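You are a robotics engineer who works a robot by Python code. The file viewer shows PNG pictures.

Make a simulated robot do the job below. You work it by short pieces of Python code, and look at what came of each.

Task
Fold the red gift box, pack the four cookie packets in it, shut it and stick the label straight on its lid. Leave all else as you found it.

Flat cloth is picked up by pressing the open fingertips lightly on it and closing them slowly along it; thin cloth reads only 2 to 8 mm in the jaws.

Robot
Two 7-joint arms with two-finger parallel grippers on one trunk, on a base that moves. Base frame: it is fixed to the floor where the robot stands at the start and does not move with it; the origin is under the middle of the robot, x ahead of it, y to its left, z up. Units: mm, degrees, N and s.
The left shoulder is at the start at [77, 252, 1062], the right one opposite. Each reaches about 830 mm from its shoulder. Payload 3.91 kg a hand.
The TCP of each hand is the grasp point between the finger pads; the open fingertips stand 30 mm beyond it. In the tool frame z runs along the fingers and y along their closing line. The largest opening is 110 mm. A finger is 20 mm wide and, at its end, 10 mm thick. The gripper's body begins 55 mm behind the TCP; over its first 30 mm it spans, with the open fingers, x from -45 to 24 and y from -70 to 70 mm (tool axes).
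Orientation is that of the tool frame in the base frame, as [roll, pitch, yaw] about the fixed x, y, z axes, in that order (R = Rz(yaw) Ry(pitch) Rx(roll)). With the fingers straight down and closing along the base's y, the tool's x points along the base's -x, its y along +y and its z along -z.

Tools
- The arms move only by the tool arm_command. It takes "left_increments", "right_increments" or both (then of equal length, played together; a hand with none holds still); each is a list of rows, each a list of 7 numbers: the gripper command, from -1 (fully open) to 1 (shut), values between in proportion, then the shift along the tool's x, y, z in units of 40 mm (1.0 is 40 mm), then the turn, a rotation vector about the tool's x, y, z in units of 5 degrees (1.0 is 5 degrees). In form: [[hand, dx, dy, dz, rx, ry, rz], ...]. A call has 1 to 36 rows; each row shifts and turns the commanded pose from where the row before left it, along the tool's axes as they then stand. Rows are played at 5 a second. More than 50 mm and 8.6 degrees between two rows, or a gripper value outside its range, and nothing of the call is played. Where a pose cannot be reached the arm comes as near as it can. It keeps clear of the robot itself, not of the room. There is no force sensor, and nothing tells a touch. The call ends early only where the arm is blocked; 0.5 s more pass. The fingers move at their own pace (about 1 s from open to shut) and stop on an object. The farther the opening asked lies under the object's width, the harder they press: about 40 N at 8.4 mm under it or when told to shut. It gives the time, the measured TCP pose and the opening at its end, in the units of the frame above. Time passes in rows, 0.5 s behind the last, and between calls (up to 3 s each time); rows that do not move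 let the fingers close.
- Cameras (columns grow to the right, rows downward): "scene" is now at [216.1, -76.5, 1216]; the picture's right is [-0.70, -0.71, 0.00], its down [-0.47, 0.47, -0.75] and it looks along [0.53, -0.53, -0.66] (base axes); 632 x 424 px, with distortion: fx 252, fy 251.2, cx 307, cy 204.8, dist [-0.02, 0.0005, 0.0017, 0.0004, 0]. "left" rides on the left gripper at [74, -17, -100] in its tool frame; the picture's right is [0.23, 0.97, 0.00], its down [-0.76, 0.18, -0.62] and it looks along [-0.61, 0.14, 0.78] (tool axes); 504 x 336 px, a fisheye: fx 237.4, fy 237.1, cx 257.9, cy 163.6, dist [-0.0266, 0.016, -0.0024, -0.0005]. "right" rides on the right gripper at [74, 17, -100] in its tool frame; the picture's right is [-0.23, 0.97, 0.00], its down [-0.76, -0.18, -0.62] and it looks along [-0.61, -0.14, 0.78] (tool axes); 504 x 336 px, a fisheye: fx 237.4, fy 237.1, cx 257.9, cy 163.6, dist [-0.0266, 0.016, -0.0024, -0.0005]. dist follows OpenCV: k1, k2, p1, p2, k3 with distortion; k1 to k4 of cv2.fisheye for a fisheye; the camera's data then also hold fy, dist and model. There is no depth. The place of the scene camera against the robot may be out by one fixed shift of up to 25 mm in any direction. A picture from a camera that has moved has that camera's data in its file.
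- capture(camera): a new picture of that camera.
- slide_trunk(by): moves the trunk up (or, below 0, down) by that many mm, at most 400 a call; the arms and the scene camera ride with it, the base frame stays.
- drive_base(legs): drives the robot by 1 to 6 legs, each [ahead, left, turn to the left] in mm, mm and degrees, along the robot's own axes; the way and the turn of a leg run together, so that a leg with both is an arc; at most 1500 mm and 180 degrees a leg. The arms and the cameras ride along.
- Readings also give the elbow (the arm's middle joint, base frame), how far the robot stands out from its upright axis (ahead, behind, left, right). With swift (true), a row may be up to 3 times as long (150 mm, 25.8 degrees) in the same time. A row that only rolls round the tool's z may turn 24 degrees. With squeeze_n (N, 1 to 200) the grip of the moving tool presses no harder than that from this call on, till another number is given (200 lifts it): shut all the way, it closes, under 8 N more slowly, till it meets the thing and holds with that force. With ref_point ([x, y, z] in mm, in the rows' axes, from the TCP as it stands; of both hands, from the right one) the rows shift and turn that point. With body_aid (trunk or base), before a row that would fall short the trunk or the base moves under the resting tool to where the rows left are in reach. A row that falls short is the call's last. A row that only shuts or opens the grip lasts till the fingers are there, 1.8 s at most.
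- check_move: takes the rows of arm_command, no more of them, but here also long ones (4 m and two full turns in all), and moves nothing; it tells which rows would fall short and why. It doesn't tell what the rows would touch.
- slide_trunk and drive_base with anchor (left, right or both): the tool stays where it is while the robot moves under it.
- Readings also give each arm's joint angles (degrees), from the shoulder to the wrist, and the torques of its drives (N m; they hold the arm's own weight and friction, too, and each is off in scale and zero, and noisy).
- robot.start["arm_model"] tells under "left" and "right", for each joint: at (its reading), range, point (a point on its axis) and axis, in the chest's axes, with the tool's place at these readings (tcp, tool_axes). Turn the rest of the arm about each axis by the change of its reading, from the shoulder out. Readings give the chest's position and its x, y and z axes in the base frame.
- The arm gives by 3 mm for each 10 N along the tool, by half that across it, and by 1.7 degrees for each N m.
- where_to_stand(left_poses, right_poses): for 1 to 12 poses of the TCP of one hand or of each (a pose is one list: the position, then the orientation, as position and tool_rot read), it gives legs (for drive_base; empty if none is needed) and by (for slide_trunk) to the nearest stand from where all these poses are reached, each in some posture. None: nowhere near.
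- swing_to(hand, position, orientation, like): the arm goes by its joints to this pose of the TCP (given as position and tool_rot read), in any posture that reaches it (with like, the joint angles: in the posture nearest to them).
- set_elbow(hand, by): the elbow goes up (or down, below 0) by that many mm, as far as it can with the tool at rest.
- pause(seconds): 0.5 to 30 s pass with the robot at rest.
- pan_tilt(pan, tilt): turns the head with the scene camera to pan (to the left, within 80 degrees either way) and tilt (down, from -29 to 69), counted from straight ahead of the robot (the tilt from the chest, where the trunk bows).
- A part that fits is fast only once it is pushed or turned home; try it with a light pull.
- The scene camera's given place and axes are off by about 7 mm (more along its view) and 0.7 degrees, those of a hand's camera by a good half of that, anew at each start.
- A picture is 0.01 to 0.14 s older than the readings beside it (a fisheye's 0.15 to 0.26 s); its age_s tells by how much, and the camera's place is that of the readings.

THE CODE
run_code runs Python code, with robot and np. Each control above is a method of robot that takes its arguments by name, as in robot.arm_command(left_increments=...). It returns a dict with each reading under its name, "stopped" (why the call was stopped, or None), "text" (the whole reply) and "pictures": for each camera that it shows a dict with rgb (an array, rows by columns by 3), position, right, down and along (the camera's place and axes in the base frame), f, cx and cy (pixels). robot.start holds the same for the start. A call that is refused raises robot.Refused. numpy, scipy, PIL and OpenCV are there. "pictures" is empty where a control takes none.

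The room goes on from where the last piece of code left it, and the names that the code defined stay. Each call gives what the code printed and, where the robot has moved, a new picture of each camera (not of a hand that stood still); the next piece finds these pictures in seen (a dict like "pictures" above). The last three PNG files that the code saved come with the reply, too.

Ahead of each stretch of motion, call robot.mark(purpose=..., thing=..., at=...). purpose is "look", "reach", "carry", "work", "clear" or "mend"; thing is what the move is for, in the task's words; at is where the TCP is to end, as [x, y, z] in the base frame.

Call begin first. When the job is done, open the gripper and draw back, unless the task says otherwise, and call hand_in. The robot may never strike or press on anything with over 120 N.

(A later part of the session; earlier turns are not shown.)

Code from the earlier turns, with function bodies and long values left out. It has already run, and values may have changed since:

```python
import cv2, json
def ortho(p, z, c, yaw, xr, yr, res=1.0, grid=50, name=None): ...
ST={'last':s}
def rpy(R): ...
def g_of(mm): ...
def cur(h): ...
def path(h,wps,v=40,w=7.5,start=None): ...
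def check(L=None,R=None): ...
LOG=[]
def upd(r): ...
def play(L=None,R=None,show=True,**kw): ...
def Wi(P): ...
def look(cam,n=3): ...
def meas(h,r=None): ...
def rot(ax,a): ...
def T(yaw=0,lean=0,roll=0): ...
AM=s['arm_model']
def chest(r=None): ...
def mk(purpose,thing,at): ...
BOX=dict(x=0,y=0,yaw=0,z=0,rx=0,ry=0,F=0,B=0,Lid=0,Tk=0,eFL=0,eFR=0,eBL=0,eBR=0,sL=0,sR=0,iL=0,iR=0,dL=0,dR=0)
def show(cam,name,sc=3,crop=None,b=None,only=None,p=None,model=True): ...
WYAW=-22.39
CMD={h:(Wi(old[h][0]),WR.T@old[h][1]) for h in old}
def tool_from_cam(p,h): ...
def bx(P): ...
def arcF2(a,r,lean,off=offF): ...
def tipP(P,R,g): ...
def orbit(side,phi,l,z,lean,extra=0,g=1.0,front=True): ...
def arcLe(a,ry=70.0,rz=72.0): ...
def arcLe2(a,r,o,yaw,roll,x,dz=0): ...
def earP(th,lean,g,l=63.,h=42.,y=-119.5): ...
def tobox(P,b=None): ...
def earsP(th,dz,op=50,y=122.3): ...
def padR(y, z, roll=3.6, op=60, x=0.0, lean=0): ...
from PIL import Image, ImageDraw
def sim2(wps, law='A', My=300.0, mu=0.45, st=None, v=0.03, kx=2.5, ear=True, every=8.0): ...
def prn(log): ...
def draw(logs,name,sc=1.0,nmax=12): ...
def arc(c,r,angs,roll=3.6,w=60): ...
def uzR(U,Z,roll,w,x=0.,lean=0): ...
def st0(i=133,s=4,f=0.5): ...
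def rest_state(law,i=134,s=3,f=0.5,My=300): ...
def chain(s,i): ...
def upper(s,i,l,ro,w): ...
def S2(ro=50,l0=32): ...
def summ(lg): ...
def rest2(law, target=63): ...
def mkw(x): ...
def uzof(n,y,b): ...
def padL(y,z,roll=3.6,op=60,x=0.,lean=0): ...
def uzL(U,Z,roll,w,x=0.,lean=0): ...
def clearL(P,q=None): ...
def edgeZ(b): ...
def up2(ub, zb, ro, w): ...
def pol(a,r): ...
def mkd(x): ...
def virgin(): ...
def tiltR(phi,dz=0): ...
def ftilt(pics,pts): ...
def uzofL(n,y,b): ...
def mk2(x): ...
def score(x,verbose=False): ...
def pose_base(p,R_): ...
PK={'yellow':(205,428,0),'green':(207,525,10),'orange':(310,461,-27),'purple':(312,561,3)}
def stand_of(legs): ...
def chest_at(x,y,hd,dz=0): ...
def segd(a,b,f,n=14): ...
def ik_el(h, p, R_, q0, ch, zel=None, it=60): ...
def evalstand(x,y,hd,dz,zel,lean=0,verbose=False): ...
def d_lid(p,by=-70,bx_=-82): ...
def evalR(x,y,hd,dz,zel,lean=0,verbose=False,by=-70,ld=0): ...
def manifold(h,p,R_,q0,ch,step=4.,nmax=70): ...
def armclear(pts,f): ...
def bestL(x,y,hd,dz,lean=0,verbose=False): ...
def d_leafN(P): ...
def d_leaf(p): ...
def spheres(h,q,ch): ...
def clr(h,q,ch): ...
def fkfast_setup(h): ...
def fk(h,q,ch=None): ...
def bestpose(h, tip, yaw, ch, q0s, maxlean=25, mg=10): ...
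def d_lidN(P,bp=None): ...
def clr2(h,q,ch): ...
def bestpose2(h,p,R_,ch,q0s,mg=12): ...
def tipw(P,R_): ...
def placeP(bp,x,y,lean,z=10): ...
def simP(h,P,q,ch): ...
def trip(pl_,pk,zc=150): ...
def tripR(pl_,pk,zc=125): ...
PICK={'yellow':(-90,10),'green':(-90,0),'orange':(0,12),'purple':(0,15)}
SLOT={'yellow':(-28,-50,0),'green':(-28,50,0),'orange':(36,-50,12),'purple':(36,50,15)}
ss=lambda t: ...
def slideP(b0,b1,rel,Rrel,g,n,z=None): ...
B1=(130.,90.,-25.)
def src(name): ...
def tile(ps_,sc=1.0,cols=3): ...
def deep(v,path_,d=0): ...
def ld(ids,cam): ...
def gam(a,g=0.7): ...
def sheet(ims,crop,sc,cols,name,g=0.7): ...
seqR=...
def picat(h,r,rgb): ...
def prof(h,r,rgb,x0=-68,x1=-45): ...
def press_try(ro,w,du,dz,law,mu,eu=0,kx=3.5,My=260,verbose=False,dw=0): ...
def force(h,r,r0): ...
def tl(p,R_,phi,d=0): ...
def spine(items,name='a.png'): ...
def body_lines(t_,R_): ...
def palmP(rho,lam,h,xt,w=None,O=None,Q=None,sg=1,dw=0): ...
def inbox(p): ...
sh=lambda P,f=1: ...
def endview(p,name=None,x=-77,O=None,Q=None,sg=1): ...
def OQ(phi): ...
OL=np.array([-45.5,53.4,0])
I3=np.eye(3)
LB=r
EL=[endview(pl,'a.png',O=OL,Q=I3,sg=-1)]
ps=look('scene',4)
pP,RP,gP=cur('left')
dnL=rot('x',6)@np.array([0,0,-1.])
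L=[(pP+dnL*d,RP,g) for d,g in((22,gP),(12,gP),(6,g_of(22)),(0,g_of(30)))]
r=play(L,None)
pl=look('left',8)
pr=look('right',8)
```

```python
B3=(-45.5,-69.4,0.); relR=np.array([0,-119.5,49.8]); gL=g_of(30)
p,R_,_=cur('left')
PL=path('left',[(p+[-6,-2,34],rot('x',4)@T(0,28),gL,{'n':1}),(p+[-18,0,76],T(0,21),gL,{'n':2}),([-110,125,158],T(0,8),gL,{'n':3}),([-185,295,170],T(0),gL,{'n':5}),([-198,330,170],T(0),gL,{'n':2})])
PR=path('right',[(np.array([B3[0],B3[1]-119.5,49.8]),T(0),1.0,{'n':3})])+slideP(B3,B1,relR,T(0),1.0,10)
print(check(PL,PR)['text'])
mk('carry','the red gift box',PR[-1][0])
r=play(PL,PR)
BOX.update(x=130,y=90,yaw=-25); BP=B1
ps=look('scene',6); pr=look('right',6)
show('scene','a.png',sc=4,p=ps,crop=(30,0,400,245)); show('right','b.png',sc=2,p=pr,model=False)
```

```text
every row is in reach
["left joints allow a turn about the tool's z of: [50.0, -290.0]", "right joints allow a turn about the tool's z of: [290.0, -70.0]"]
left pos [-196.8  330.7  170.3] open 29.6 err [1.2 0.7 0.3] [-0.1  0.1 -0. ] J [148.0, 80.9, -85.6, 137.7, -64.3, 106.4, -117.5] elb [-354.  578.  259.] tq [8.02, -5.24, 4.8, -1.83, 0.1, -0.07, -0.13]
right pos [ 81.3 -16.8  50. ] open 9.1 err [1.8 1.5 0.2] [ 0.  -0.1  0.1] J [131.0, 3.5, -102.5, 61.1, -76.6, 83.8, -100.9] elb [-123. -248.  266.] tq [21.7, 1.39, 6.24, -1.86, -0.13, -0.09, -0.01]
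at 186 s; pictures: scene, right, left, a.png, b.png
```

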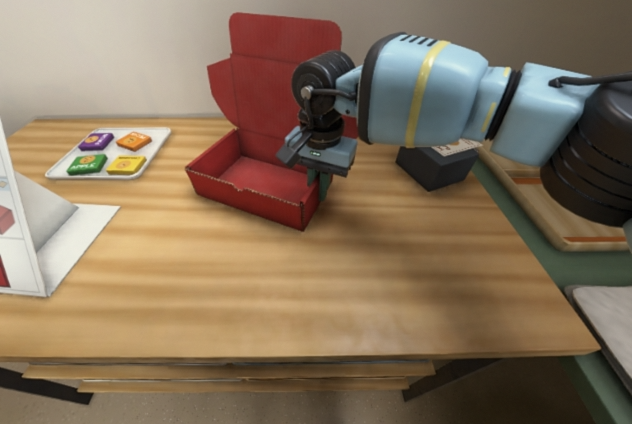

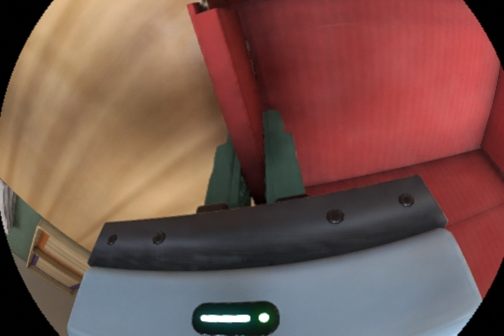

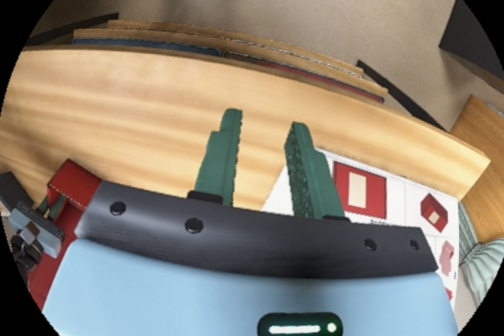

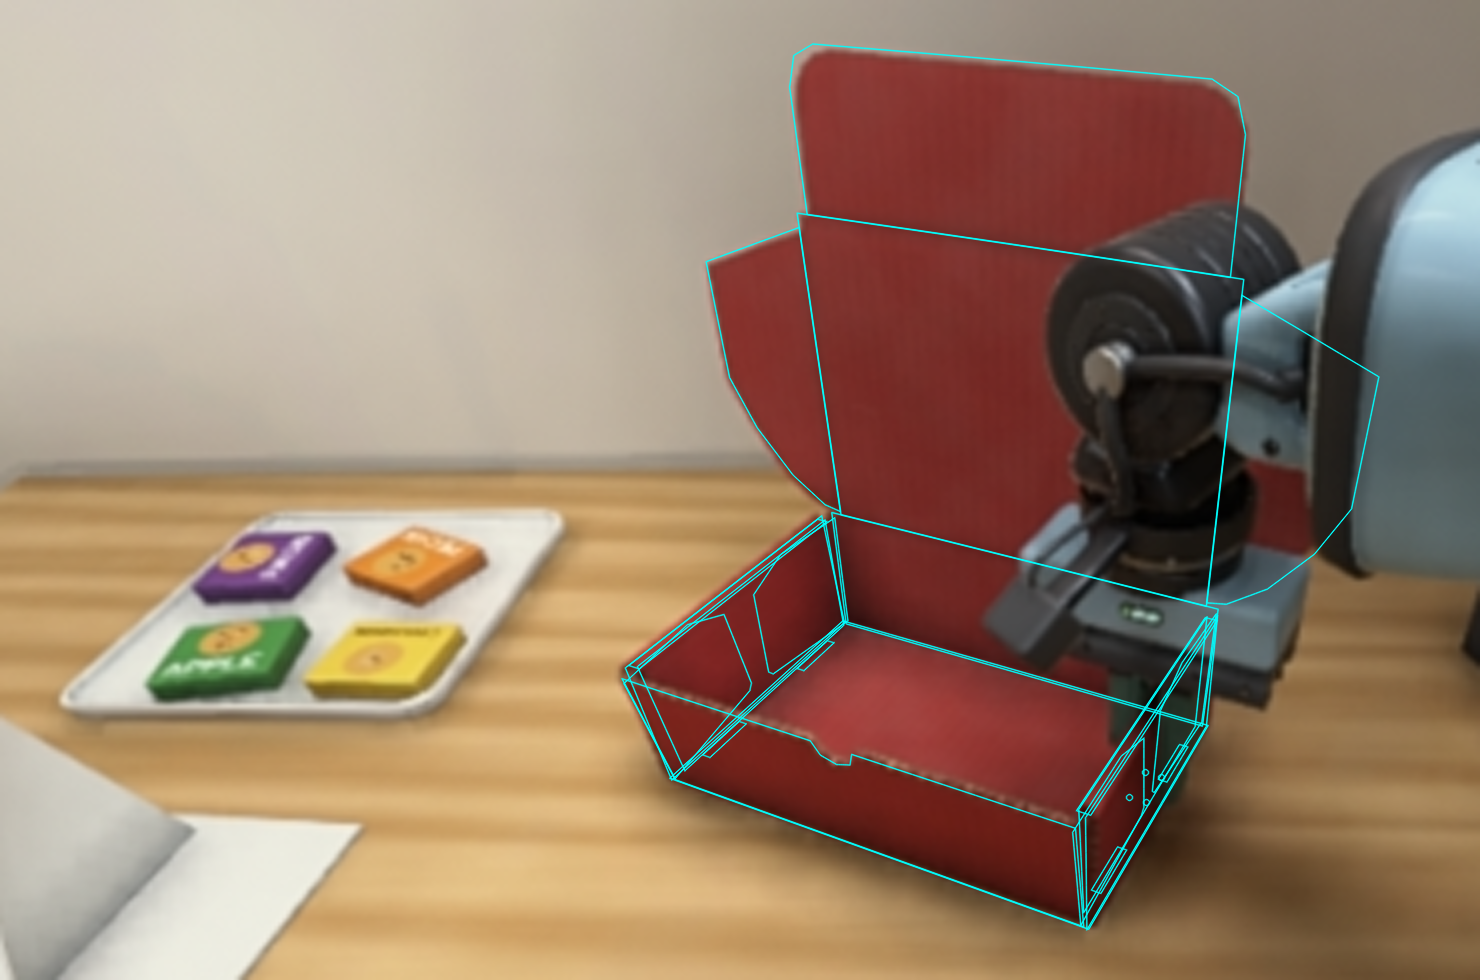

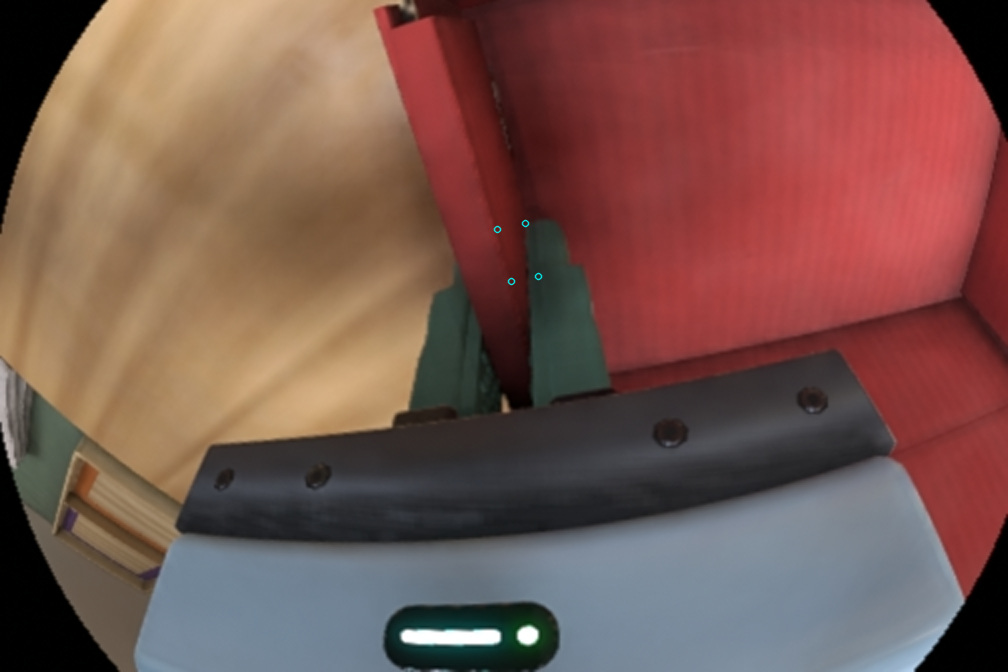

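```python
p,R_,_=cur('right')
mk('clear','the red gift box',p+[0,0,80])
r=play(None,[(p,R_,g_of(14)),(p+[0,0,1],R_,g_of(20)),(p+[0,0,4],R_,g_of(26))])
ps=look('scene',6); pr=look('right',6)
show('scene','a.png',sc=5,crop=(160,90,380,245),p=ps,model=False)
def arc_leg(s0,s1):
    th=np.radians(s1[2]-s0[2]); d=rot('z',-s0[2])[:2,:2]@(np.array(s1[:2])-s0[:2])
    if abs(th)<1e-4: return [float(d[0]),float(d[1]),0.]
    v=rot('z',-np.degrees(th/2))[:2,:2]@d*(th/2)/np.sin(th/2); return [float(v[0]),float(v[1]),float(s1[2]-s0[2])]
def arc_pts(s0,leg,n=16):
    out=[]; x=np.array(s0,float)
    for i in range(n):
        x[:2]+=rot('z',x[2]+leg[2]/n/2)[:2,:2]@np.array(leg[:2])/n; x[2]+=leg[2]/n; out.append(x.copy())
    return out
def stand_now():
    x,y,hd=ST['last']['robot x, y, heading']; return np.r_[Wi([x,y,0])[:2],hd-WYAW]
S0_=stand_now(); S1_=np.array([-462,335,50.]); leg=arc_leg(S0_,S1_); print(S0_,leg,np.round(arc_pts(S0_,leg)[::3]))
for anc in[(np.array([62,10,135.]),T(-25,0)),(np.array([70,60,135.]),T(-25,12))]:
    P=path('right',[(p+[0,0,65],R_,0),(anc[0],anc[1],0)]); o=simP('right',P,np.array(r['right_joint angles']),chest()); q=o[-1][0]; print('lift',round(max(e[1] for e in o),1),np.round(np.min([e[2] for e in o],0)))
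    for s in arc_pts(S0_,leg)[1::2]:
        ch=chest_at(*s); (q,e,c,el),=simP('right',[(anc[0],anc[1],0)],q,ch); print('  ',np.round(s),np.round(q),round(e,1),np.round(c),np.round(el))
```

```text
["right joints allow a turn about the tool's z of: [290.0, -70.0]"]
left pos [-196.7  330.6  170.3] open 29.6 err [1.3 0.6 0.3] [-0.1  0.1 -0. ] J [148.0, 80.8, -85.6, 137.6, -64.4, 106.4, -117.4] elb [-358.  578.  259.] tq [7.79, -4.33, 5.24, -2.17, 0.16, -0.18, -0.12]
right pos [ 79.9 -19.3  54.8] open 26.4 err [ 0.4 -1.   1. ] [ 0.1 -0.3 -0.4] J [131.4, 3.9, -102.3, 61.5, -76.4, 84.1, -100.3] elb [-123. -252.  271.] tq [21.42, 0.41, 6.89, -2.1, 0.07, 0.06, -0.08]
[-527.38    7.15   -1.81] [200.28388348162272, 282.1010552834478, 51.81] [[-515.   25.    1.]
 [-483.   81.   11.]
 [-462.  143.   21.]
 [-451.  206.   31.]
 [-451.  271.   40.]
 [-462.  335.   50.]]
lift 0.0 [301.  26.  27.]
   [-503.   43.    5.] [ 141.   19. -100.   82.  -72.   89.  -89.] 0.0 [301.  57.  55.] [ -91. -258.  320.]
   [-483.   81.   11.] [ 144.   37. -101.   99.  -73.   89.  -84.] 0.0 [301.  57.  55.] [ -63. -272.  320.]
   [-468.  122.   18.] [ 147.   54. -103.  112.  -74.   92.  -81.] 0.0 [301.  57.  55.] [ -51. -277.  308.]
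   [-457.  164.   24.] [ 152.   73. -104.  122.  -75.   98.  -82.] 0.0 [301.  57.  55.] [ -55. -272.  277.]
   [-451.  206.   31.] [ 156.   92. -102.  128.  -77.  108.  -86.] 0.0 [301.  57.  55.] [ -72. -250.  226.]
   [-450.  250.   37.] [149. 110. -88. 130. -79. 114. -96.] 13.2 [298.  57.  54.] [-104. -210.  185.]
   [-453.  293.   44.] [ 134.  127.  -74.  127.  -80.  114. -111.] 1.5 [241.  57.  55.] [-157. -163.  194.]
   [-462.  335.   50.] [ 129.  142.  -71.  120.  -83.  112. -126.] 0.0 [190.  57.  55.] [-200. -101.  204.]
lift 0.0 [244.  26.  27.]
   [-503.   43.    5.] [ 143.   10. -103.   80.  -80.   86.  -83.] 0.0 [244.  99.  83.] [ -92. -204.  337.]
   [-483.   81.   11.] [ 147.   27. -105.   98.  -80.   86.  -76.] 0.0 [244.  87.  83.] [ -55. -218.  345.]
   [-468.  122.   18.] [ 151.   44. -108.  113.  -82.   88.  -72.] 0.0 [244.  78.  83.] [ -33. -224.  340.]
   [-457.  164.   24.] [ 156.   62. -110.  125.  -83.   93.  -71.] 0.0 [244.  74.  83.] [ -26. -226.  315.]
   [-451.  206.   31.] [ 160.   82. -110.  133.  -85.  103.  -75.] 0.0 [244.  77.  83.] [ -34. -218.  261.]
   [-450.  250.   37.] [ 160.  102. -100.  138.  -88.  114.  -84.] 5.9 [243.  87.  83.] [ -61. -188.  193.]
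   [-453.  293.   44.] [142. 121. -79. 137. -89. 114. -98.] 6.2 [241. 109.  83.] [-118. -151.  179.]
   [-462.  335.   50.] [ 136.  138.  -72.  133.  -91.  113. -115.] 0.0 [190. 109.  83.] [-177.  -96.  176.]
at 187 s; pictures: scene, right, a.png
```

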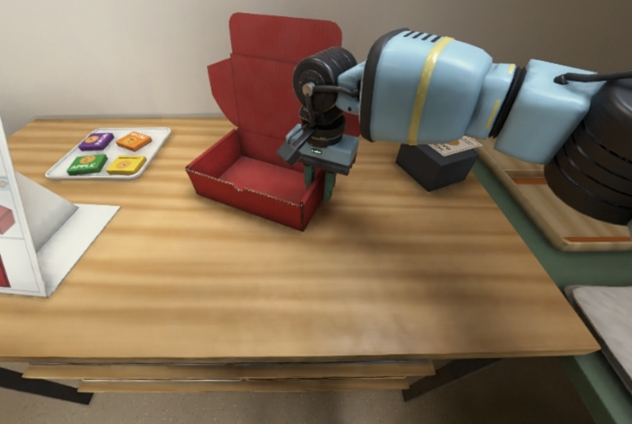

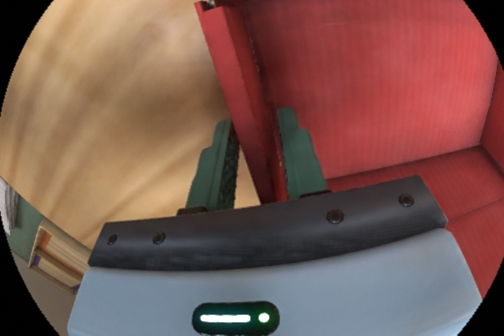

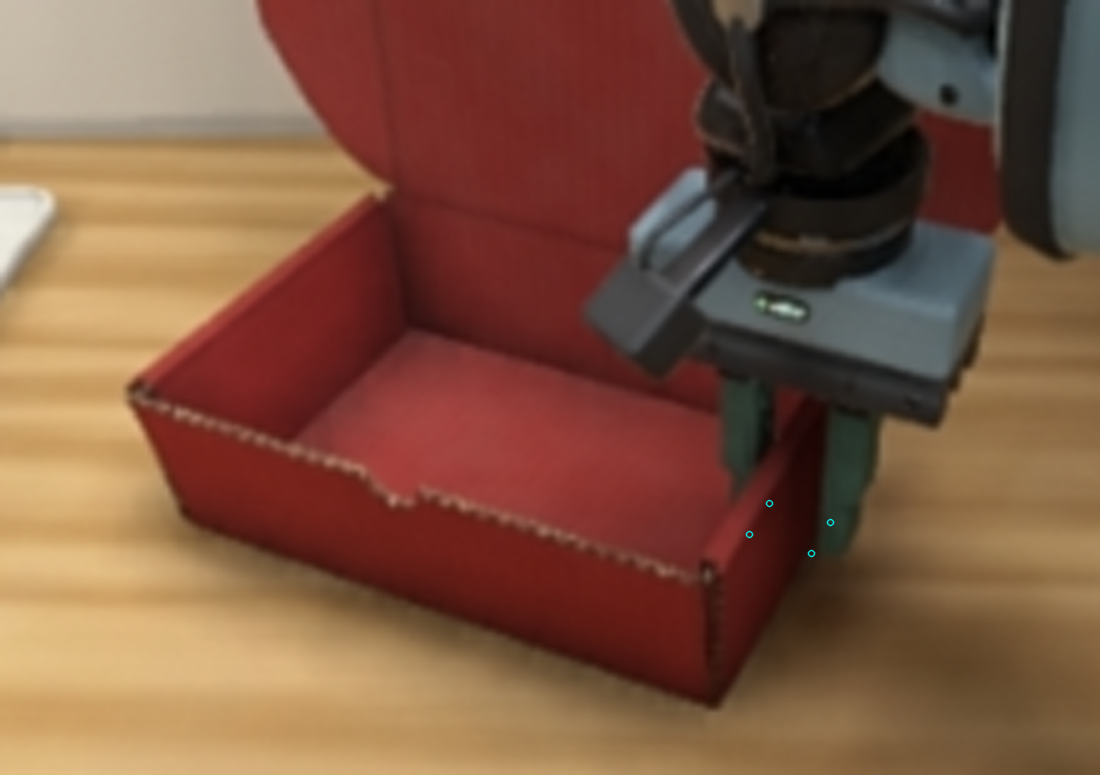

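```python
RG=np.array(AM['right']['range']); q_now=np.array(r['right_joint angles']); p_now=cur('right')[0]; res=[]
def marg(q): return np.minimum(q-RG[:,0],RG[:,1]-q)
AP=arc_pts(S0_,leg,12); CH=[chest_at(*s) for s in AP]; ch0=chest()
for x in(70,100):
  for y in(0,50,100):
    for z in(120,):
      for lean in(0,12,24):
        A=(np.array([x,y,z],float),T(-25,lean),0)
        P=path('right',[(p_now+[0,0,60],T(-25),0),A]); o=simP('right',P,q_now,ch0); q=o[-1][0]; m=[marg(q)]; e=max(k[1] for k in o); c=[k[2] for k in o[2:]]
        for ch in CH:
            (q,e1,c1,el),=simP('right',[A],q,ch); m.append(marg(q)); e=max(e,e1); c.append(c1)
        m=np.min(m,0); print((x,y,z,lean),'e %.1f'%e,'marg',int(m.min()),m.argmin()+1,'clr',np.round(np.min(c,0)),np.round(q),np.round(el))
```

```text
(70, 0, 120, 0) e 5.5 marg 1 6 clr [190.  43.  43.] [ 130.  142.  -74.  118.  -85.  111. -129.] [-200. -101.  199.]
(70, 0, 120, 12) e 3.6 marg 1 6 clr [190.  54.  43.] [ 137.  145.  -74.  126.  -96.  109. -128.] [-216.  -97.  166.]
(70, 0, 120, 24) e 21.9 marg 1 2 clr [190.  50.  39.] [ 147.  146.  -75.  134. -108.  110. -131.] [-213.  -87.  122.]
(70, 50, 120, 0) e 5.8 marg 1 6 clr [190.  45.  46.] [ 132.  137.  -75.  124.  -84.  112. -118.] [-174.  -98.  192.]
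(70, 50, 120, 12) e 4.5 marg 1 6 clr [190.  65.  54.] [ 137.  140.  -75.  132.  -94.  111. -117.] [-189.  -96.  168.]
(70, 50, 120, 24) e 22.3 marg 1 4 clr [190.  55.  45.] [ 142.  144.  -77.  140. -105.  109. -118.] [-205.  -93.  144.]
(70, 100, 120, 0) e 3.8 marg 1 6 clr [190.  46.  47.] [ 135.  131.  -77.  129.  -82.  113. -107.] [-139.  -90.  185.]
(70, 100, 120, 12) e 6.4 marg 1 6 clr [190.  59.  52.] [ 138.  134.  -77.  137.  -92.  112. -106.] [-150.  -91.  171.]
(70, 100, 120, 24) e 32.1 marg 1 4 clr [190.  61.  50.] [ 141.  136.  -78.  143. -103.  111. -105.] [-163.  -91.  157.]
(100, 0, 120, 0) e 3.6 marg 1 6 clr [190.  16.  16.] [ 130.  137.  -75.  113.  -88.  111. -129.] [-171.  -98.  198.]
(100, 0, 120, 12) e 1.3 marg 1 6 clr [190.  41.  30.] [ 138.  140.  -76.  122.  -98.  110. -129.] [-187.  -96.  165.]
(100, 0, 120, 24) e 0.0 marg 1 6 clr [190.  43.  33.] [ 145.  144.  -77.  130. -110.  108. -130.] [-202.  -89.  130.]
(100, 50, 120, 0) e 5.8 marg 1 6 clr [190.  28.  32.] [ 133.  133.  -76.  119.  -86.  112. -119.] [-147.  -93.  192.]
(100, 50, 120, 12) e 3.9 marg 1 6 clr [190.  51.  40.] [ 139.  136.  -77.  127.  -97.  112. -118.] [-160.  -92.  165.]
(100, 50, 120, 24) e 2.2 marg 1 6 clr [190.  49.  38.] [ 145.  139.  -80.  135. -108.  110. -119.] [-175.  -89.  139.]
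(100, 100, 120, 0) e 39.1 marg 1 6 clr [190.  31.  35.] [ 137.  127.  -79.  123.  -85.  114. -108.] [-114.  -83.  183.]
(100, 100, 120, 12) e 42.3 marg 1 2 clr [190.  44.  39.] [ 141.  130.  -80.  132.  -95.  113. -107.] [-125.  -84.  167.]
(100, 100, 120, 24) e 5.9 marg 1 6 clr [190.  54.  43.] [ 144.  132.  -82.  140. -107.  112. -107.] [-137.  -84.  151.]
at 187 s; pictures: none, as the robot has not moved
```

```python
def drive_sim(A,S1,q,n=12,verbose=False):
    lg=arc_leg(S0_,S1); m=[]; e=0; c=[]
    for s in arc_pts(S0_,lg,n):
        (q,e1,c1,el),=simP('right',[A],q,chest_at(*s)); m.append(marg(q)); e=max(e,e1); c.append(c1)
        if verbose: print(np.round(s),np.round(q),np.round(el))
    m=np.min(m,0); return 'e %.1f marg %d(j%d) clr %s q %s el %s'%(e,m.min(),m.argmin()+1,np.round(np.min(c,0)),np.round(q),np.round(el)),q
for z,lean in((55,0),(75,0),(90,0),(110,0),(110,8)):
    A=(np.r_[p_now[:2],z],T(-25,lean),0); o=simP('right',path('right',[A]),q_now,ch0)
    for S1 in([-462,335,50],[-462,315,45]):
        print(z,lean,S1,drive_sim(A,np.array(S1,float),o[-1][0])[0])
print(chest(),chest_at(*S0_))
```

```text
55 0 [-462, 335, 50] e 0.0 marg 3(j2) clr [190.  26.  27.] q [ 137.  144.  -86.  116.  -95.  106. -134.] el [-207.  -96.  161.]
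55 0 [-462, 315, 45] e 0.0 marg 6(j6) clr [224.  26.  27.] q [ 141.  135.  -90.  120.  -95.  108. -126.] el [-192. -134.  155.]
75 0 [-462, 335, 50] e 0.0 marg 3(j6) clr [190.  26.  27.] q [ 136.  143.  -83.  116.  -93.  109. -133.] el [-203.  -97.  168.]
75 0 [-462, 315, 45] e 0.0 marg 3(j6) clr [224.  26.  27.] q [ 140.  134.  -86.  119.  -93.  110. -126.] el [-187. -134.  160.]
90 0 [-462, 335, 50] e 0.0 marg 1(j6) clr [190.  26.  27.] q [ 134.  142.  -80.  115.  -91.  110. -133.] el [-200.  -98.  177.]
90 0 [-462, 315, 45] e 0.0 marg 1(j6) clr [224.  26.  27.] q [ 139.  133.  -84.  119.  -91.  112. -125.] el [-183. -135.  167.]
110 0 [-462, 335, 50] e 2.5 marg 1(j6) clr [190.  26.  27.] q [ 131.  142.  -76.  114.  -88.  110. -133.] el [-198. -100.  193.]
110 0 [-462, 315, 45] e 2.4 marg 1(j6) clr [224.  26.  27.] q [ 135.  132.  -79.  118.  -88.  112. -124.] el [-180. -137.  183.]
110 8 [-462, 335, 50] e 1.1 marg 1(j6) clr [190.  53.  38.] q [ 136.  144.  -76.  120.  -95.  109. -132.] el [-210.  -98.  169.]
110 8 [-462, 315, 45] e 0.7 marg 1(j6) clr [224.  53.  38.] q [ 140.  134.  -80.  124.  -95.  111. -124.] el [-191. -135.  163.]
(array([-463.36,    4.54,  232.3 ]), array([[ 0.85,  0.03,  0.53],
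       [-0.03,  1.  , -0.02],
       [-0.53,  0.  ,  0.85]])) (array([-467.41,    5.26,  233.  ]), array([[ 0.85,  0.03,  0.53],
       [-0.03,  1.  , -0.02],
       [-0.53,  0.  ,  0.85]]))
at 187 s; pictures: none, as the robot has not moved
```

```python
def pickP(n,z=10):
    x,y,c=PK[n]; dy,ln=PICK[n]; R_=rot('y',-ln)@T(c+dy,0) if dy else T(c+dy,ln); return tipw([x,y,z],R_),R_
for S1 in([-462,335,50.],[-462,315,45.]):
  A=(np.r_[p_now[:2],105],T(-25),0); o=simP('right',path('right',[A]),q_now,ch0); _,q=drive_sim(A,np.array(S1),o[-1][0]); ch=chest_at(*S1); a=A
  for n in('yellow','green','orange','purple'):
    pk=pickP(n); pl_=placeP(B1,*SLOT[n])
    P=path('right',[(np.r_[a[0][:2],130],a[1],0),(pk[0]+[0,-20,85],pk[1],0),(pk[0],pk[1],0),(pk[0]+[0,-20,100],pk[1],0),(np.r_[pl_[0][:2],135],pl_[1],0),(pl_[0],pl_[1],0)],start=a)
    o=simP('right',P,q,ch); q=o[-1][0]; a=(pl_[0],pl_[1],0); m=np.min([marg(k[0]) for k in o],0)
    print(S1,n,len(P),'e %.1f'%max(k[1] for k in o),'clr',np.round(np.min([k[2] for k in o],0)),'marg',int(m.min()),m.argmin()+1,np.round(q),np.round(o[-1][3]))
```

```text
[-462, 335, 50.0] yellow 32 e 0.0 clr [45. 29. 27.] marg 4 6 [ 123.  139.  -90.  125.  -90.   91. -119.] [-182. -100.  217.]
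[-462, 335, 50.0] green 34 e 0.0 clr [51. 54. 55.] marg 6 6 [ 119.  122.  -88.  124.  -89.   88. -103.] [-88. -75. 233.]
[-462, 335, 50.0] orange 33 e 0.0 clr [87. 34. 10.] marg 7 6 [ 127.  137.  -92.  121. -103.   87. -121.] [-170.  -98.  203.]
[-462, 335, 50.0] purple 37 e 0.0 clr [39. 34. 10.] marg 10 2 [ 120.  121.  -90.  122. -105.   84. -104.] [-85. -74. 228.]
[-462, 315, 45.0] yellow 32 e 0.0 clr [45. 29. 27.] marg 3 6 [ 120.  128.  -89.  127.  -90.   89. -111.] [-158. -135.  228.]
[-462, 315, 45.0] green 34 e 0.0 clr [46. 50. 55.] marg 6 6 [121. 110. -89. 123. -90.  89. -97.] [-62. -98. 225.]
[-462, 315, 45.0] orange 33 e 0.0 clr [83. 34. 10.] marg 8 6 [ 127.  126.  -93.  123. -103.   88. -114.] [-148. -133.  205.]
[-462, 315, 45.0] purple 37 e 0.0 clr [25. 34. 10.] marg 10 6 [ 119.  110.  -89.  121. -105.   86.  -97.] [-60. -97. 228.]
at 187 s; pictures: none, as the robot has not moved
```

```python
p,R_,_=cur('right')
r=play(None,path('right',[(np.r_[p[:2],108],R_,g_of(88),{'n':2})]),squeeze_n=200)
pk=pickP('yellow'); mk('reach','the yellow cookie packet',pk[0])
r=robot.drive_base(legs=[leg],anchor='right'); upd(r); LOG.append(r); print(r['stopped']); print(r['text'])
print(stand_now(),meas('right')[0],meas('left')[0])
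```

```text
["right joints allow a turn about the tool's z of: [290.0, -70.0]"]
left pos [-196.6  330.5  170.2] open 29.6 err [1.4 0.5 0.2] [-0.1  0.1 -0. ] J [148.0, 80.8, -85.6, 137.6, -64.4, 106.4, -117.4] elb [-358.  578.  259.] tq [7.9, -4.36, 5.81, -1.95, 0.17, -0.02, -0.16]
right pos [ 81.5 -17.5 108.3] open 87.9 err [2.  0.8 0.3] [-0.  -0.1 -0.3] J [135.5, 2.8, -99.7, 58.4, -74.3, 89.4, -102.1] elb [-130. -244.  294.] tq [21.17, 1.18, 6.08, -2.42, -0.11, 0.02, 0.0]
None
clock: 195.7
left_position: [437.4, 518.4, 1009.8]
left_tool_rot: [-179.8, 0.0, -150.0]
left_opening: 29.6
left_joint angles: [147.8, 80.9, -85.8, 137.7, -64.6, 106.2, -117.5]
left_joint torques: [8.07, -4.96, 5.17, -2.1, 0.13, -0.17, -0.18]
left_elbow: [178.1, 653.6, 1102.7]
right_position: [686.3, -456.3, 949.0]
right_tool_rot: [-180.0, 0.2, 132.9]
right_opening: 87.9
right_joint angles: [137.1, 140.8, -76.8, 114.9, -91.5, 115.2, -132.4]
right_joint torques: [-5.89, -3.6, 6.71, 0.14, 0.1, -0.11, -0.06]
right_elbow: [407.3, -426.6, 1005.6]
trunk travel left (down, up): [-327.0, 187.0]
robot x, y, heading: [317.3, 71.7, 28.2]
stands out: [366.0, 311.0, 643.0, 690.0]
chest position: [370.2, 102.6, 1073.9]
chest axes: [[0.7464, 0.3998, -0.532], [-0.4721, 0.8815, 0.0], [0.469, 0.2512, 0.8467]]
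head pan, tilt: [0.0, 45.1]
[-454.35  328.93   50.59] [ 87.96 -18.71 108.3 ] [-513.45  787.7   169.1 ]
at 196 s; pictures: scene, right, left
```

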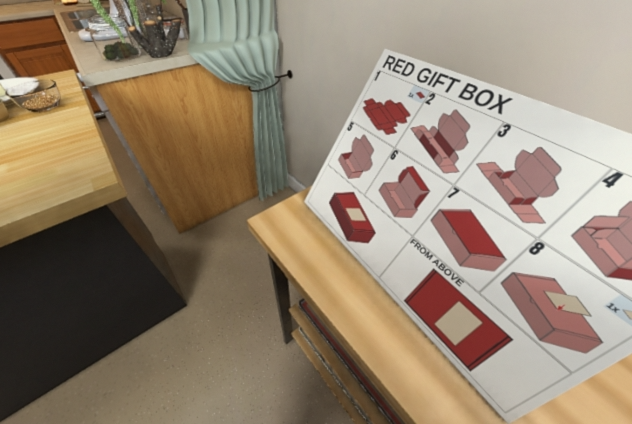

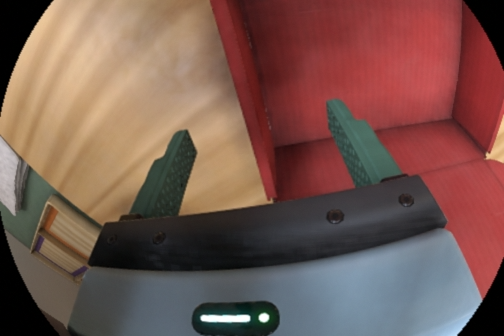

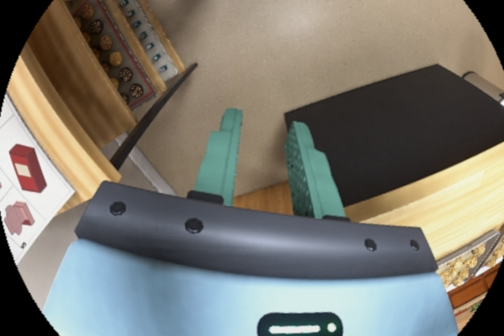

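```python
HEAD=28.2
CMD['right']=(meas('right')[0],T(-25)); CMD['left']=meas('left')
ps=look('scene',12); LEAF=ps; pr=look('right',6)
K=np.array([[252,0,307],[0,251.2,204.8],[0,0,1]]); D=np.array([-0.02,0.0005,0.0017,0.0004,0])
big=cv2.undistort(cv2.resize(ps['rgb'],None,fx=4,fy=4,interpolation=cv2.INTER_CUBIC),np.array([[252*4,0,307*4+1.5],[0,251.2*4,204.8*4+1.5],[0,0,1]]),D)
Image.fromarray(big[850:1696,1500:2528]).save('a.png'); Image.fromarray(big[160:1150,1180:2528]).save('c.png')
show('right','b.png',sc=3,p=pr)
```

```text
at 196 s; pictures: a.png, c.png, b.png
```

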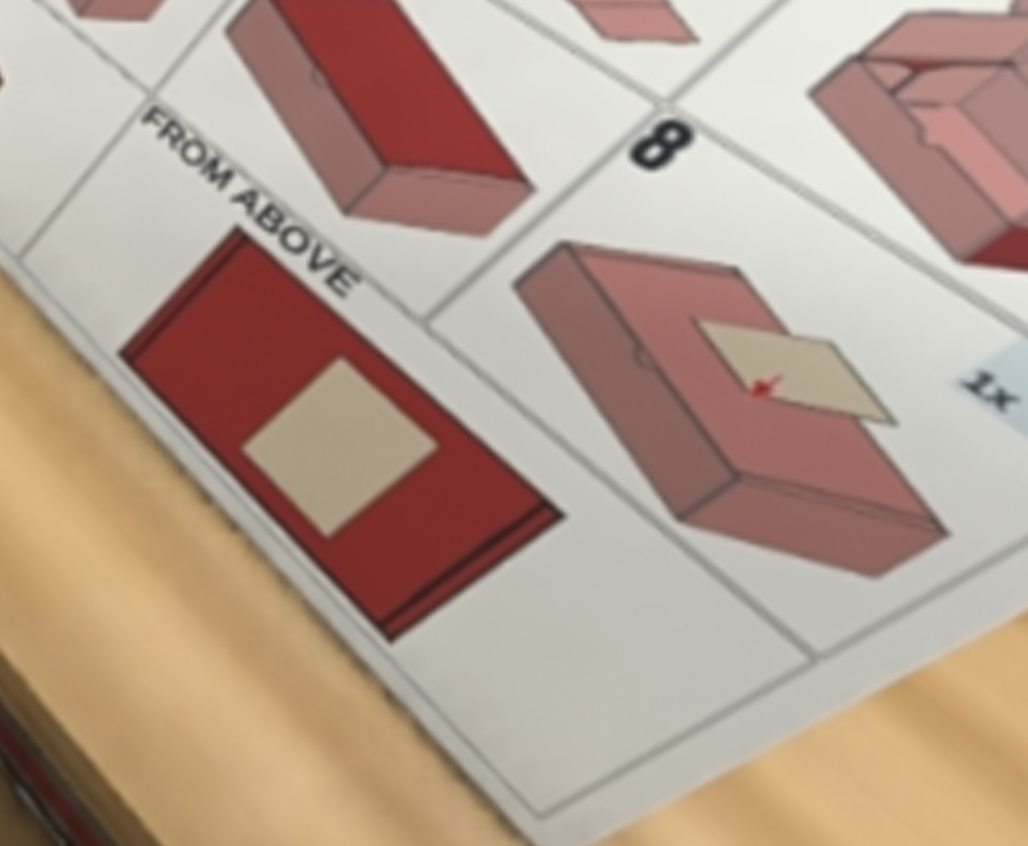

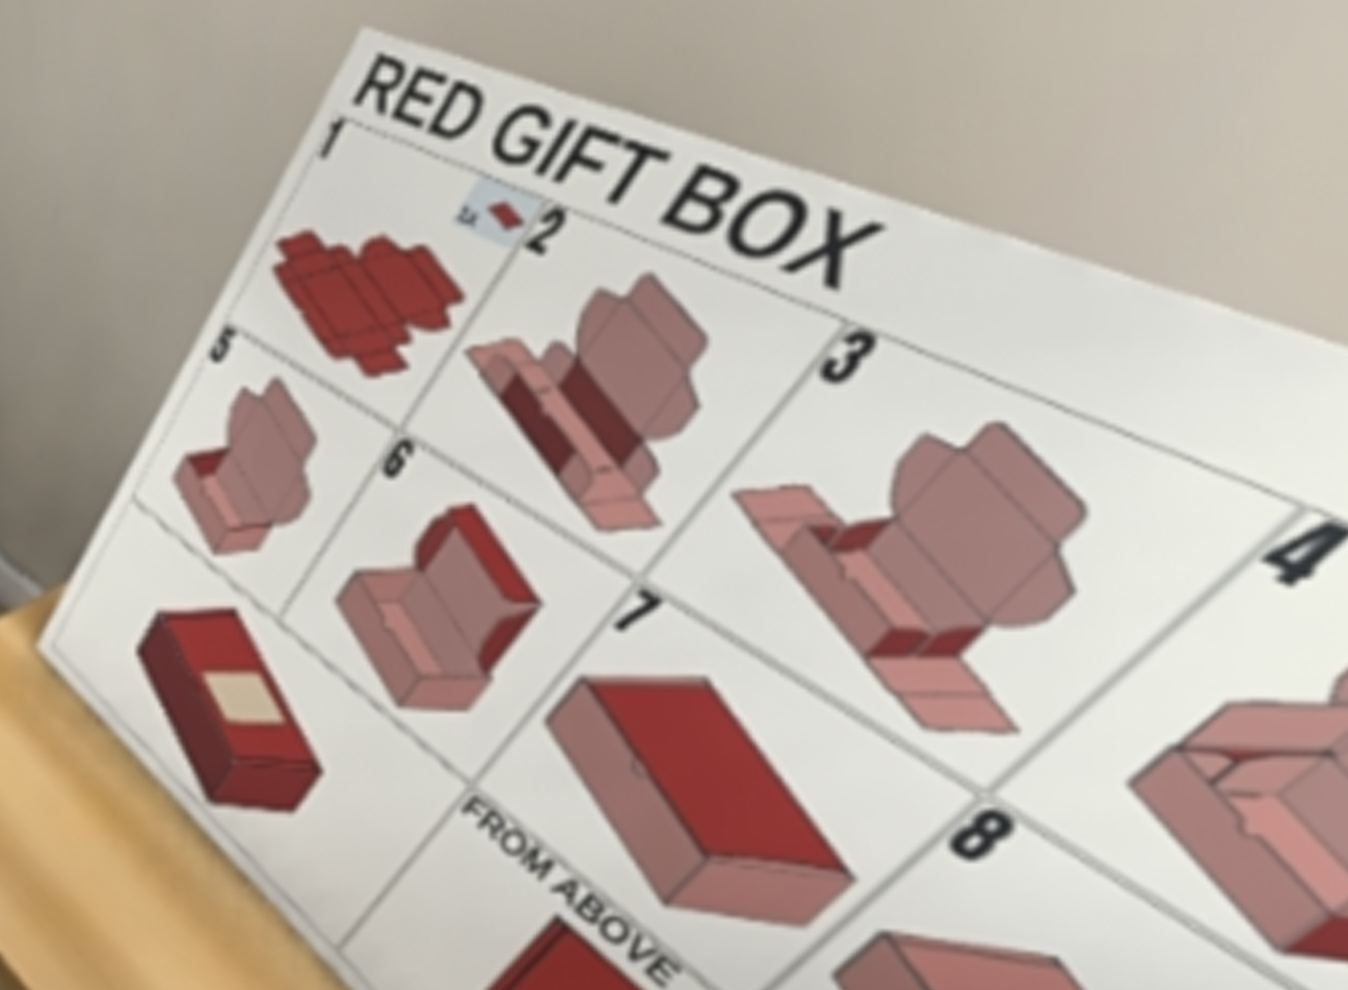

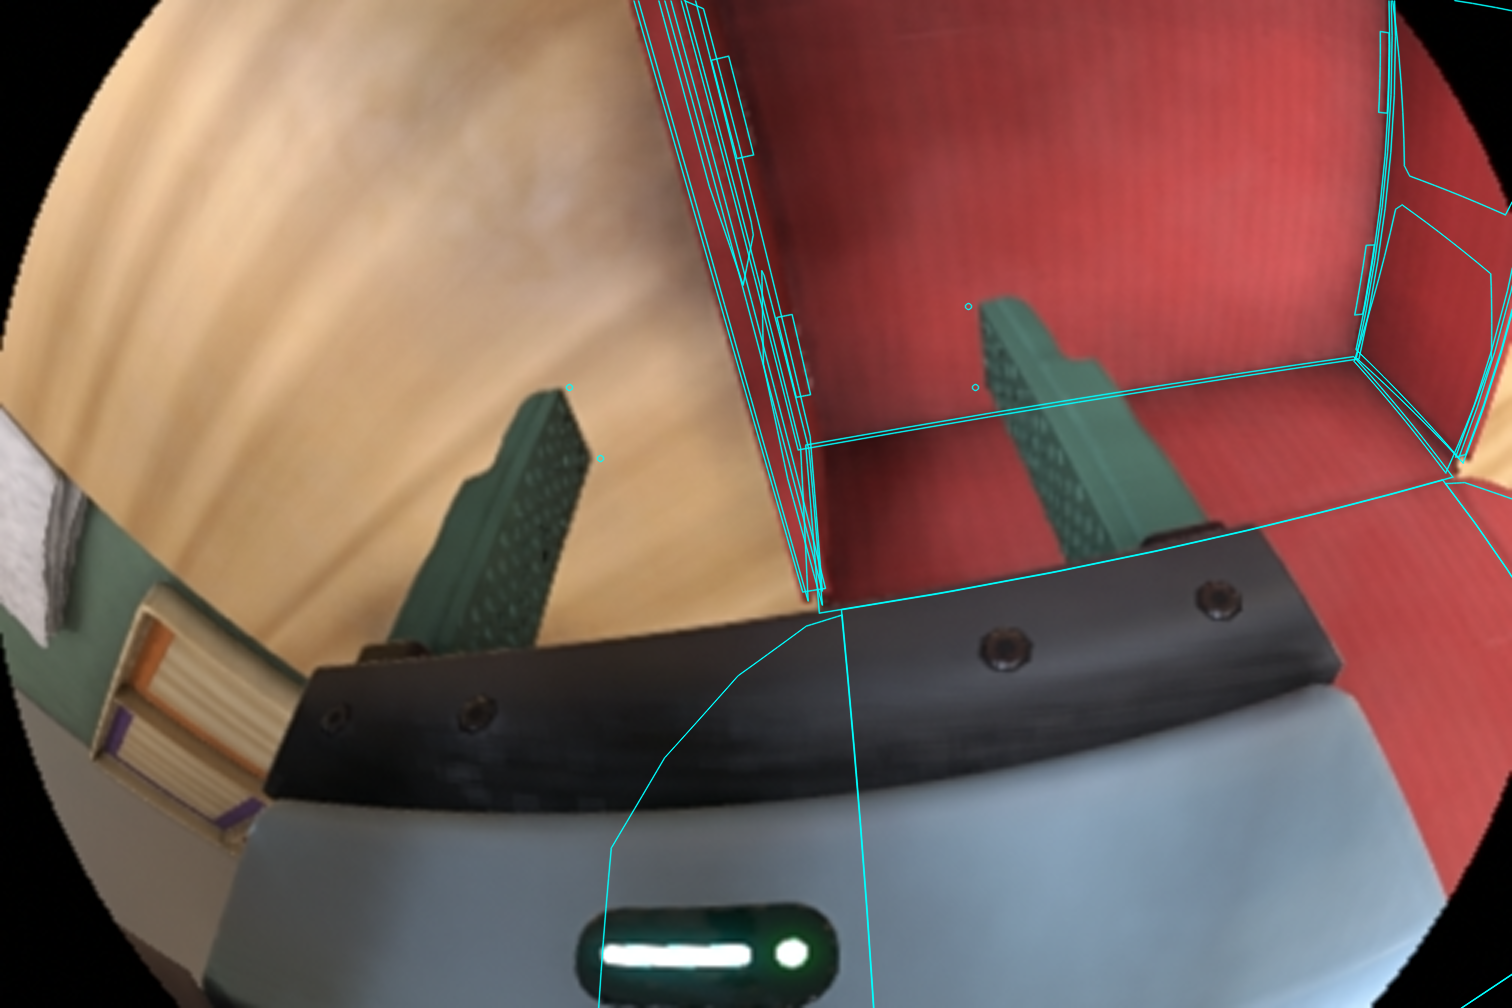

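```python
Hh=cv2.getPerspectiveTransform(np.float32([(238,229),(564,515),(391,639),(121,355)]),np.float32([(81,124),(81,-124),(-81,-124),(-81,124)]))
lab=cv2.perspectiveTransform(np.float32([[(341,357),(439,446),(328,539),(242,448)]]),Hh)[0]; print(lab.round(1),lab.mean(0))
Tm=np.array([[0,-3,450],[-3,0,300],[0,0,1.]]); Image.fromarray(cv2.warpPerspective(big[850:1696,1500:2528],Tm@Hh,(900,600),flags=cv2.INTER_CUBIC)).save('a.png')
ch=chest(); q=np.array(ST['last']['right_joint angles'])
pk=pickP('yellow'); print(pk[0],rpy(pk[1]))
p,R_,g=cur('right')
P=path('right',[(p+[-8,35,16],T(-32,4),g,{'n':1}),(np.array([100,220,128.]),T(-62,6),g,{'n':5}),(pk[0]+[-22,-30,75],pk[1],g,{'n':6})])
o=simP('right',P,q,ch)
for (p_,_,_),k in zip(P,o): print(np.round(p_),np.round(k[0]),round(k[1],1),np.round(k[2]),np.round(k[3]))
print(check(None,P)['text'])
```

```text
[[ 58.1  17.5]
 [ 57.8 -57.7]
 [-60.4 -58.9]
 [-58.8  17.6]] [ -0.81 -20.38]
[201.18 428.    31.67] [170.   0.  90.]
[ 80.  16. 124.] [ 132.  141.  -73.  123.  -88.  112. -117.] 0.0 [186.  54.  42.] [-185. -101.  188.]
[ 84.  57. 125.] [ 128.  137.  -73.  127.  -85.  109. -103.] 0.0 [186.  69.  52.] [-165. -100.  207.]
[ 88.  98. 126.] [124. 132. -72. 130. -83. 106. -88.] 0.0 [186.  83.  63.] [-137.  -95.  225.]
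[ 92. 139. 127.] [120. 126. -70. 132. -81. 105. -73.] 0.0 [143.  97.  73.] [-102.  -84.  239.]
[ 96. 179. 127.] [116. 119. -67. 132. -80. 104. -59.] 0.0 [100. 104.  84.] [-62. -67. 248.]
[100. 220. 128.] [113. 111. -63. 132. -80. 105. -45.] 0.0 [ 62. 100.  95.] [-21. -42. 251.]
[113. 250. 124.] [111. 105. -62. 130. -82. 104. -37.] 0.0 [49. 85. 95.] [  5. -23. 248.]
[126. 279. 121.] [110. 100. -61. 127. -84. 104. -30.] 0.0 [49. 69. 95.] [ 29.  -0. 243.]
[140. 309. 117.] [109.  94. -61. 124. -87. 104. -23.] 0.0 [ 61.  59. 100.] [ 50.  24. 236.]
[153. 339. 114.] [108.  88. -61. 121. -90. 104. -17.] 0.0 [ 45.  53. 110.] [ 69.  50. 228.]
[166. 368. 110.] [109.  83. -62. 118. -93. 104. -11.] 0.0 [ 36.  50. 125.] [ 85.  76. 220.]
[179. 398. 107.] [109.  78. -62. 114. -97. 104.  -6.] 0.0 [ 40.  51. 143.] [ 97. 104. 214.]
every row is in reach
at 196 s; pictures: scene, a.png
```

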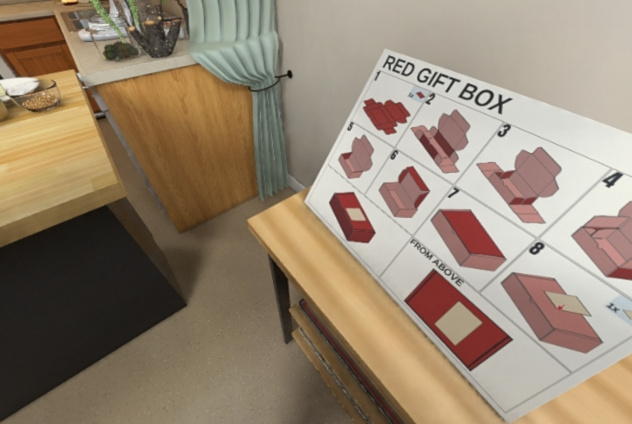

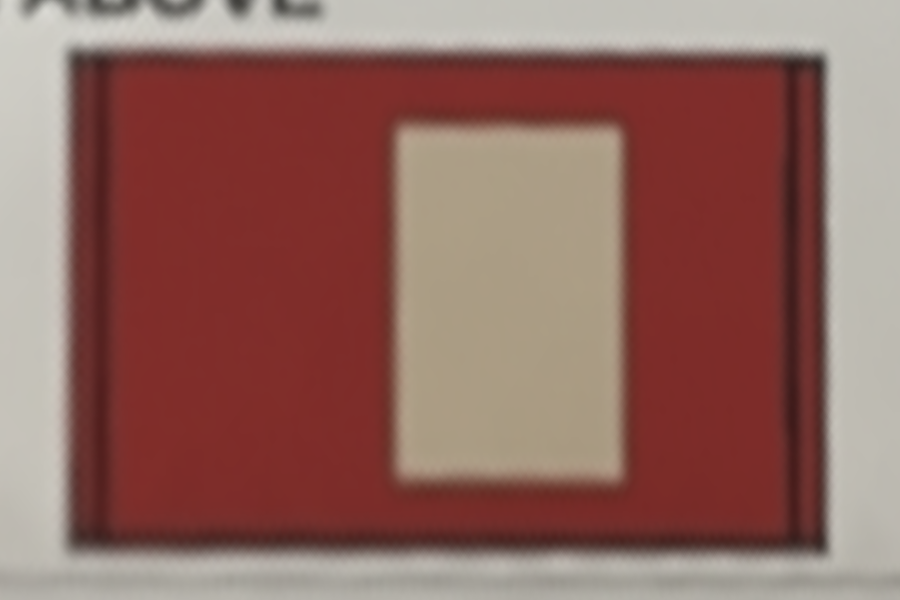

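```python
PICK['yellow']=(-90,0)
def pickP(n,z=10):
    x,y,c=PK[n]; dy,ln=PICK[n]; R_=T(c+dy,ln); return tipw([x,y,z],R_),R_
pk=pickP('yellow')
P=path('right',[(p+[-6,35,16],T(-32,3),g,{'n':1}),(np.array([108,220,126.]),T(-62,3),g,{'n':5}),(pk[0]+[-15,-45,78],T(-87,0),g,{'n':5}),(pk[0]+[0,0,55],pk[1],g,{'n':2})])
o=simP('right',P,q,ch); print(np.round(np.min([k[2] for k in o],0)),max(k[1] for k in o)); print(check(None,P)['text'])
mk('reach','the yellow cookie packet',pk[0])
r=play(None,P)
pr=look('right',6); show('right','b.png',sc=3,p=pr,model=False)
ortho(pr,17,(0,0),0,(130,400),(350,560),0.3,20,'a.png');
```

```text
[62. 49. 39.] 4.813079078993689e-13
every row is in reach
["right joints allow a turn about the tool's z of: [180.0, -160.0]"]
left pos [-513.5  787.4  169.3] open 29.6 err [-0.1 -0.4  0.2] [0. 0. 0.] J [147.9, 80.8, -85.7, 137.7, -64.5, 106.3, -117.4] elb [-803.  812.  260.] tq [7.95, -4.53, 5.12, -1.21, 0.11, -0.25, -0.04]
right pos [204.7 429.4  88. ] open 87.9 err [-0.3  1.4  1. ] [ 0.  -0.2  0.2] J [105.2, 69.2, -59.0, 98.4, -94.0, 105.8, -12.6] elb [111. 146. 198.] tq [13.0, 3.88, 7.98, 0.57, -0.02, -0.17, -0.08]
at 199 s; pictures: scene, right, b.png, a.png
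```

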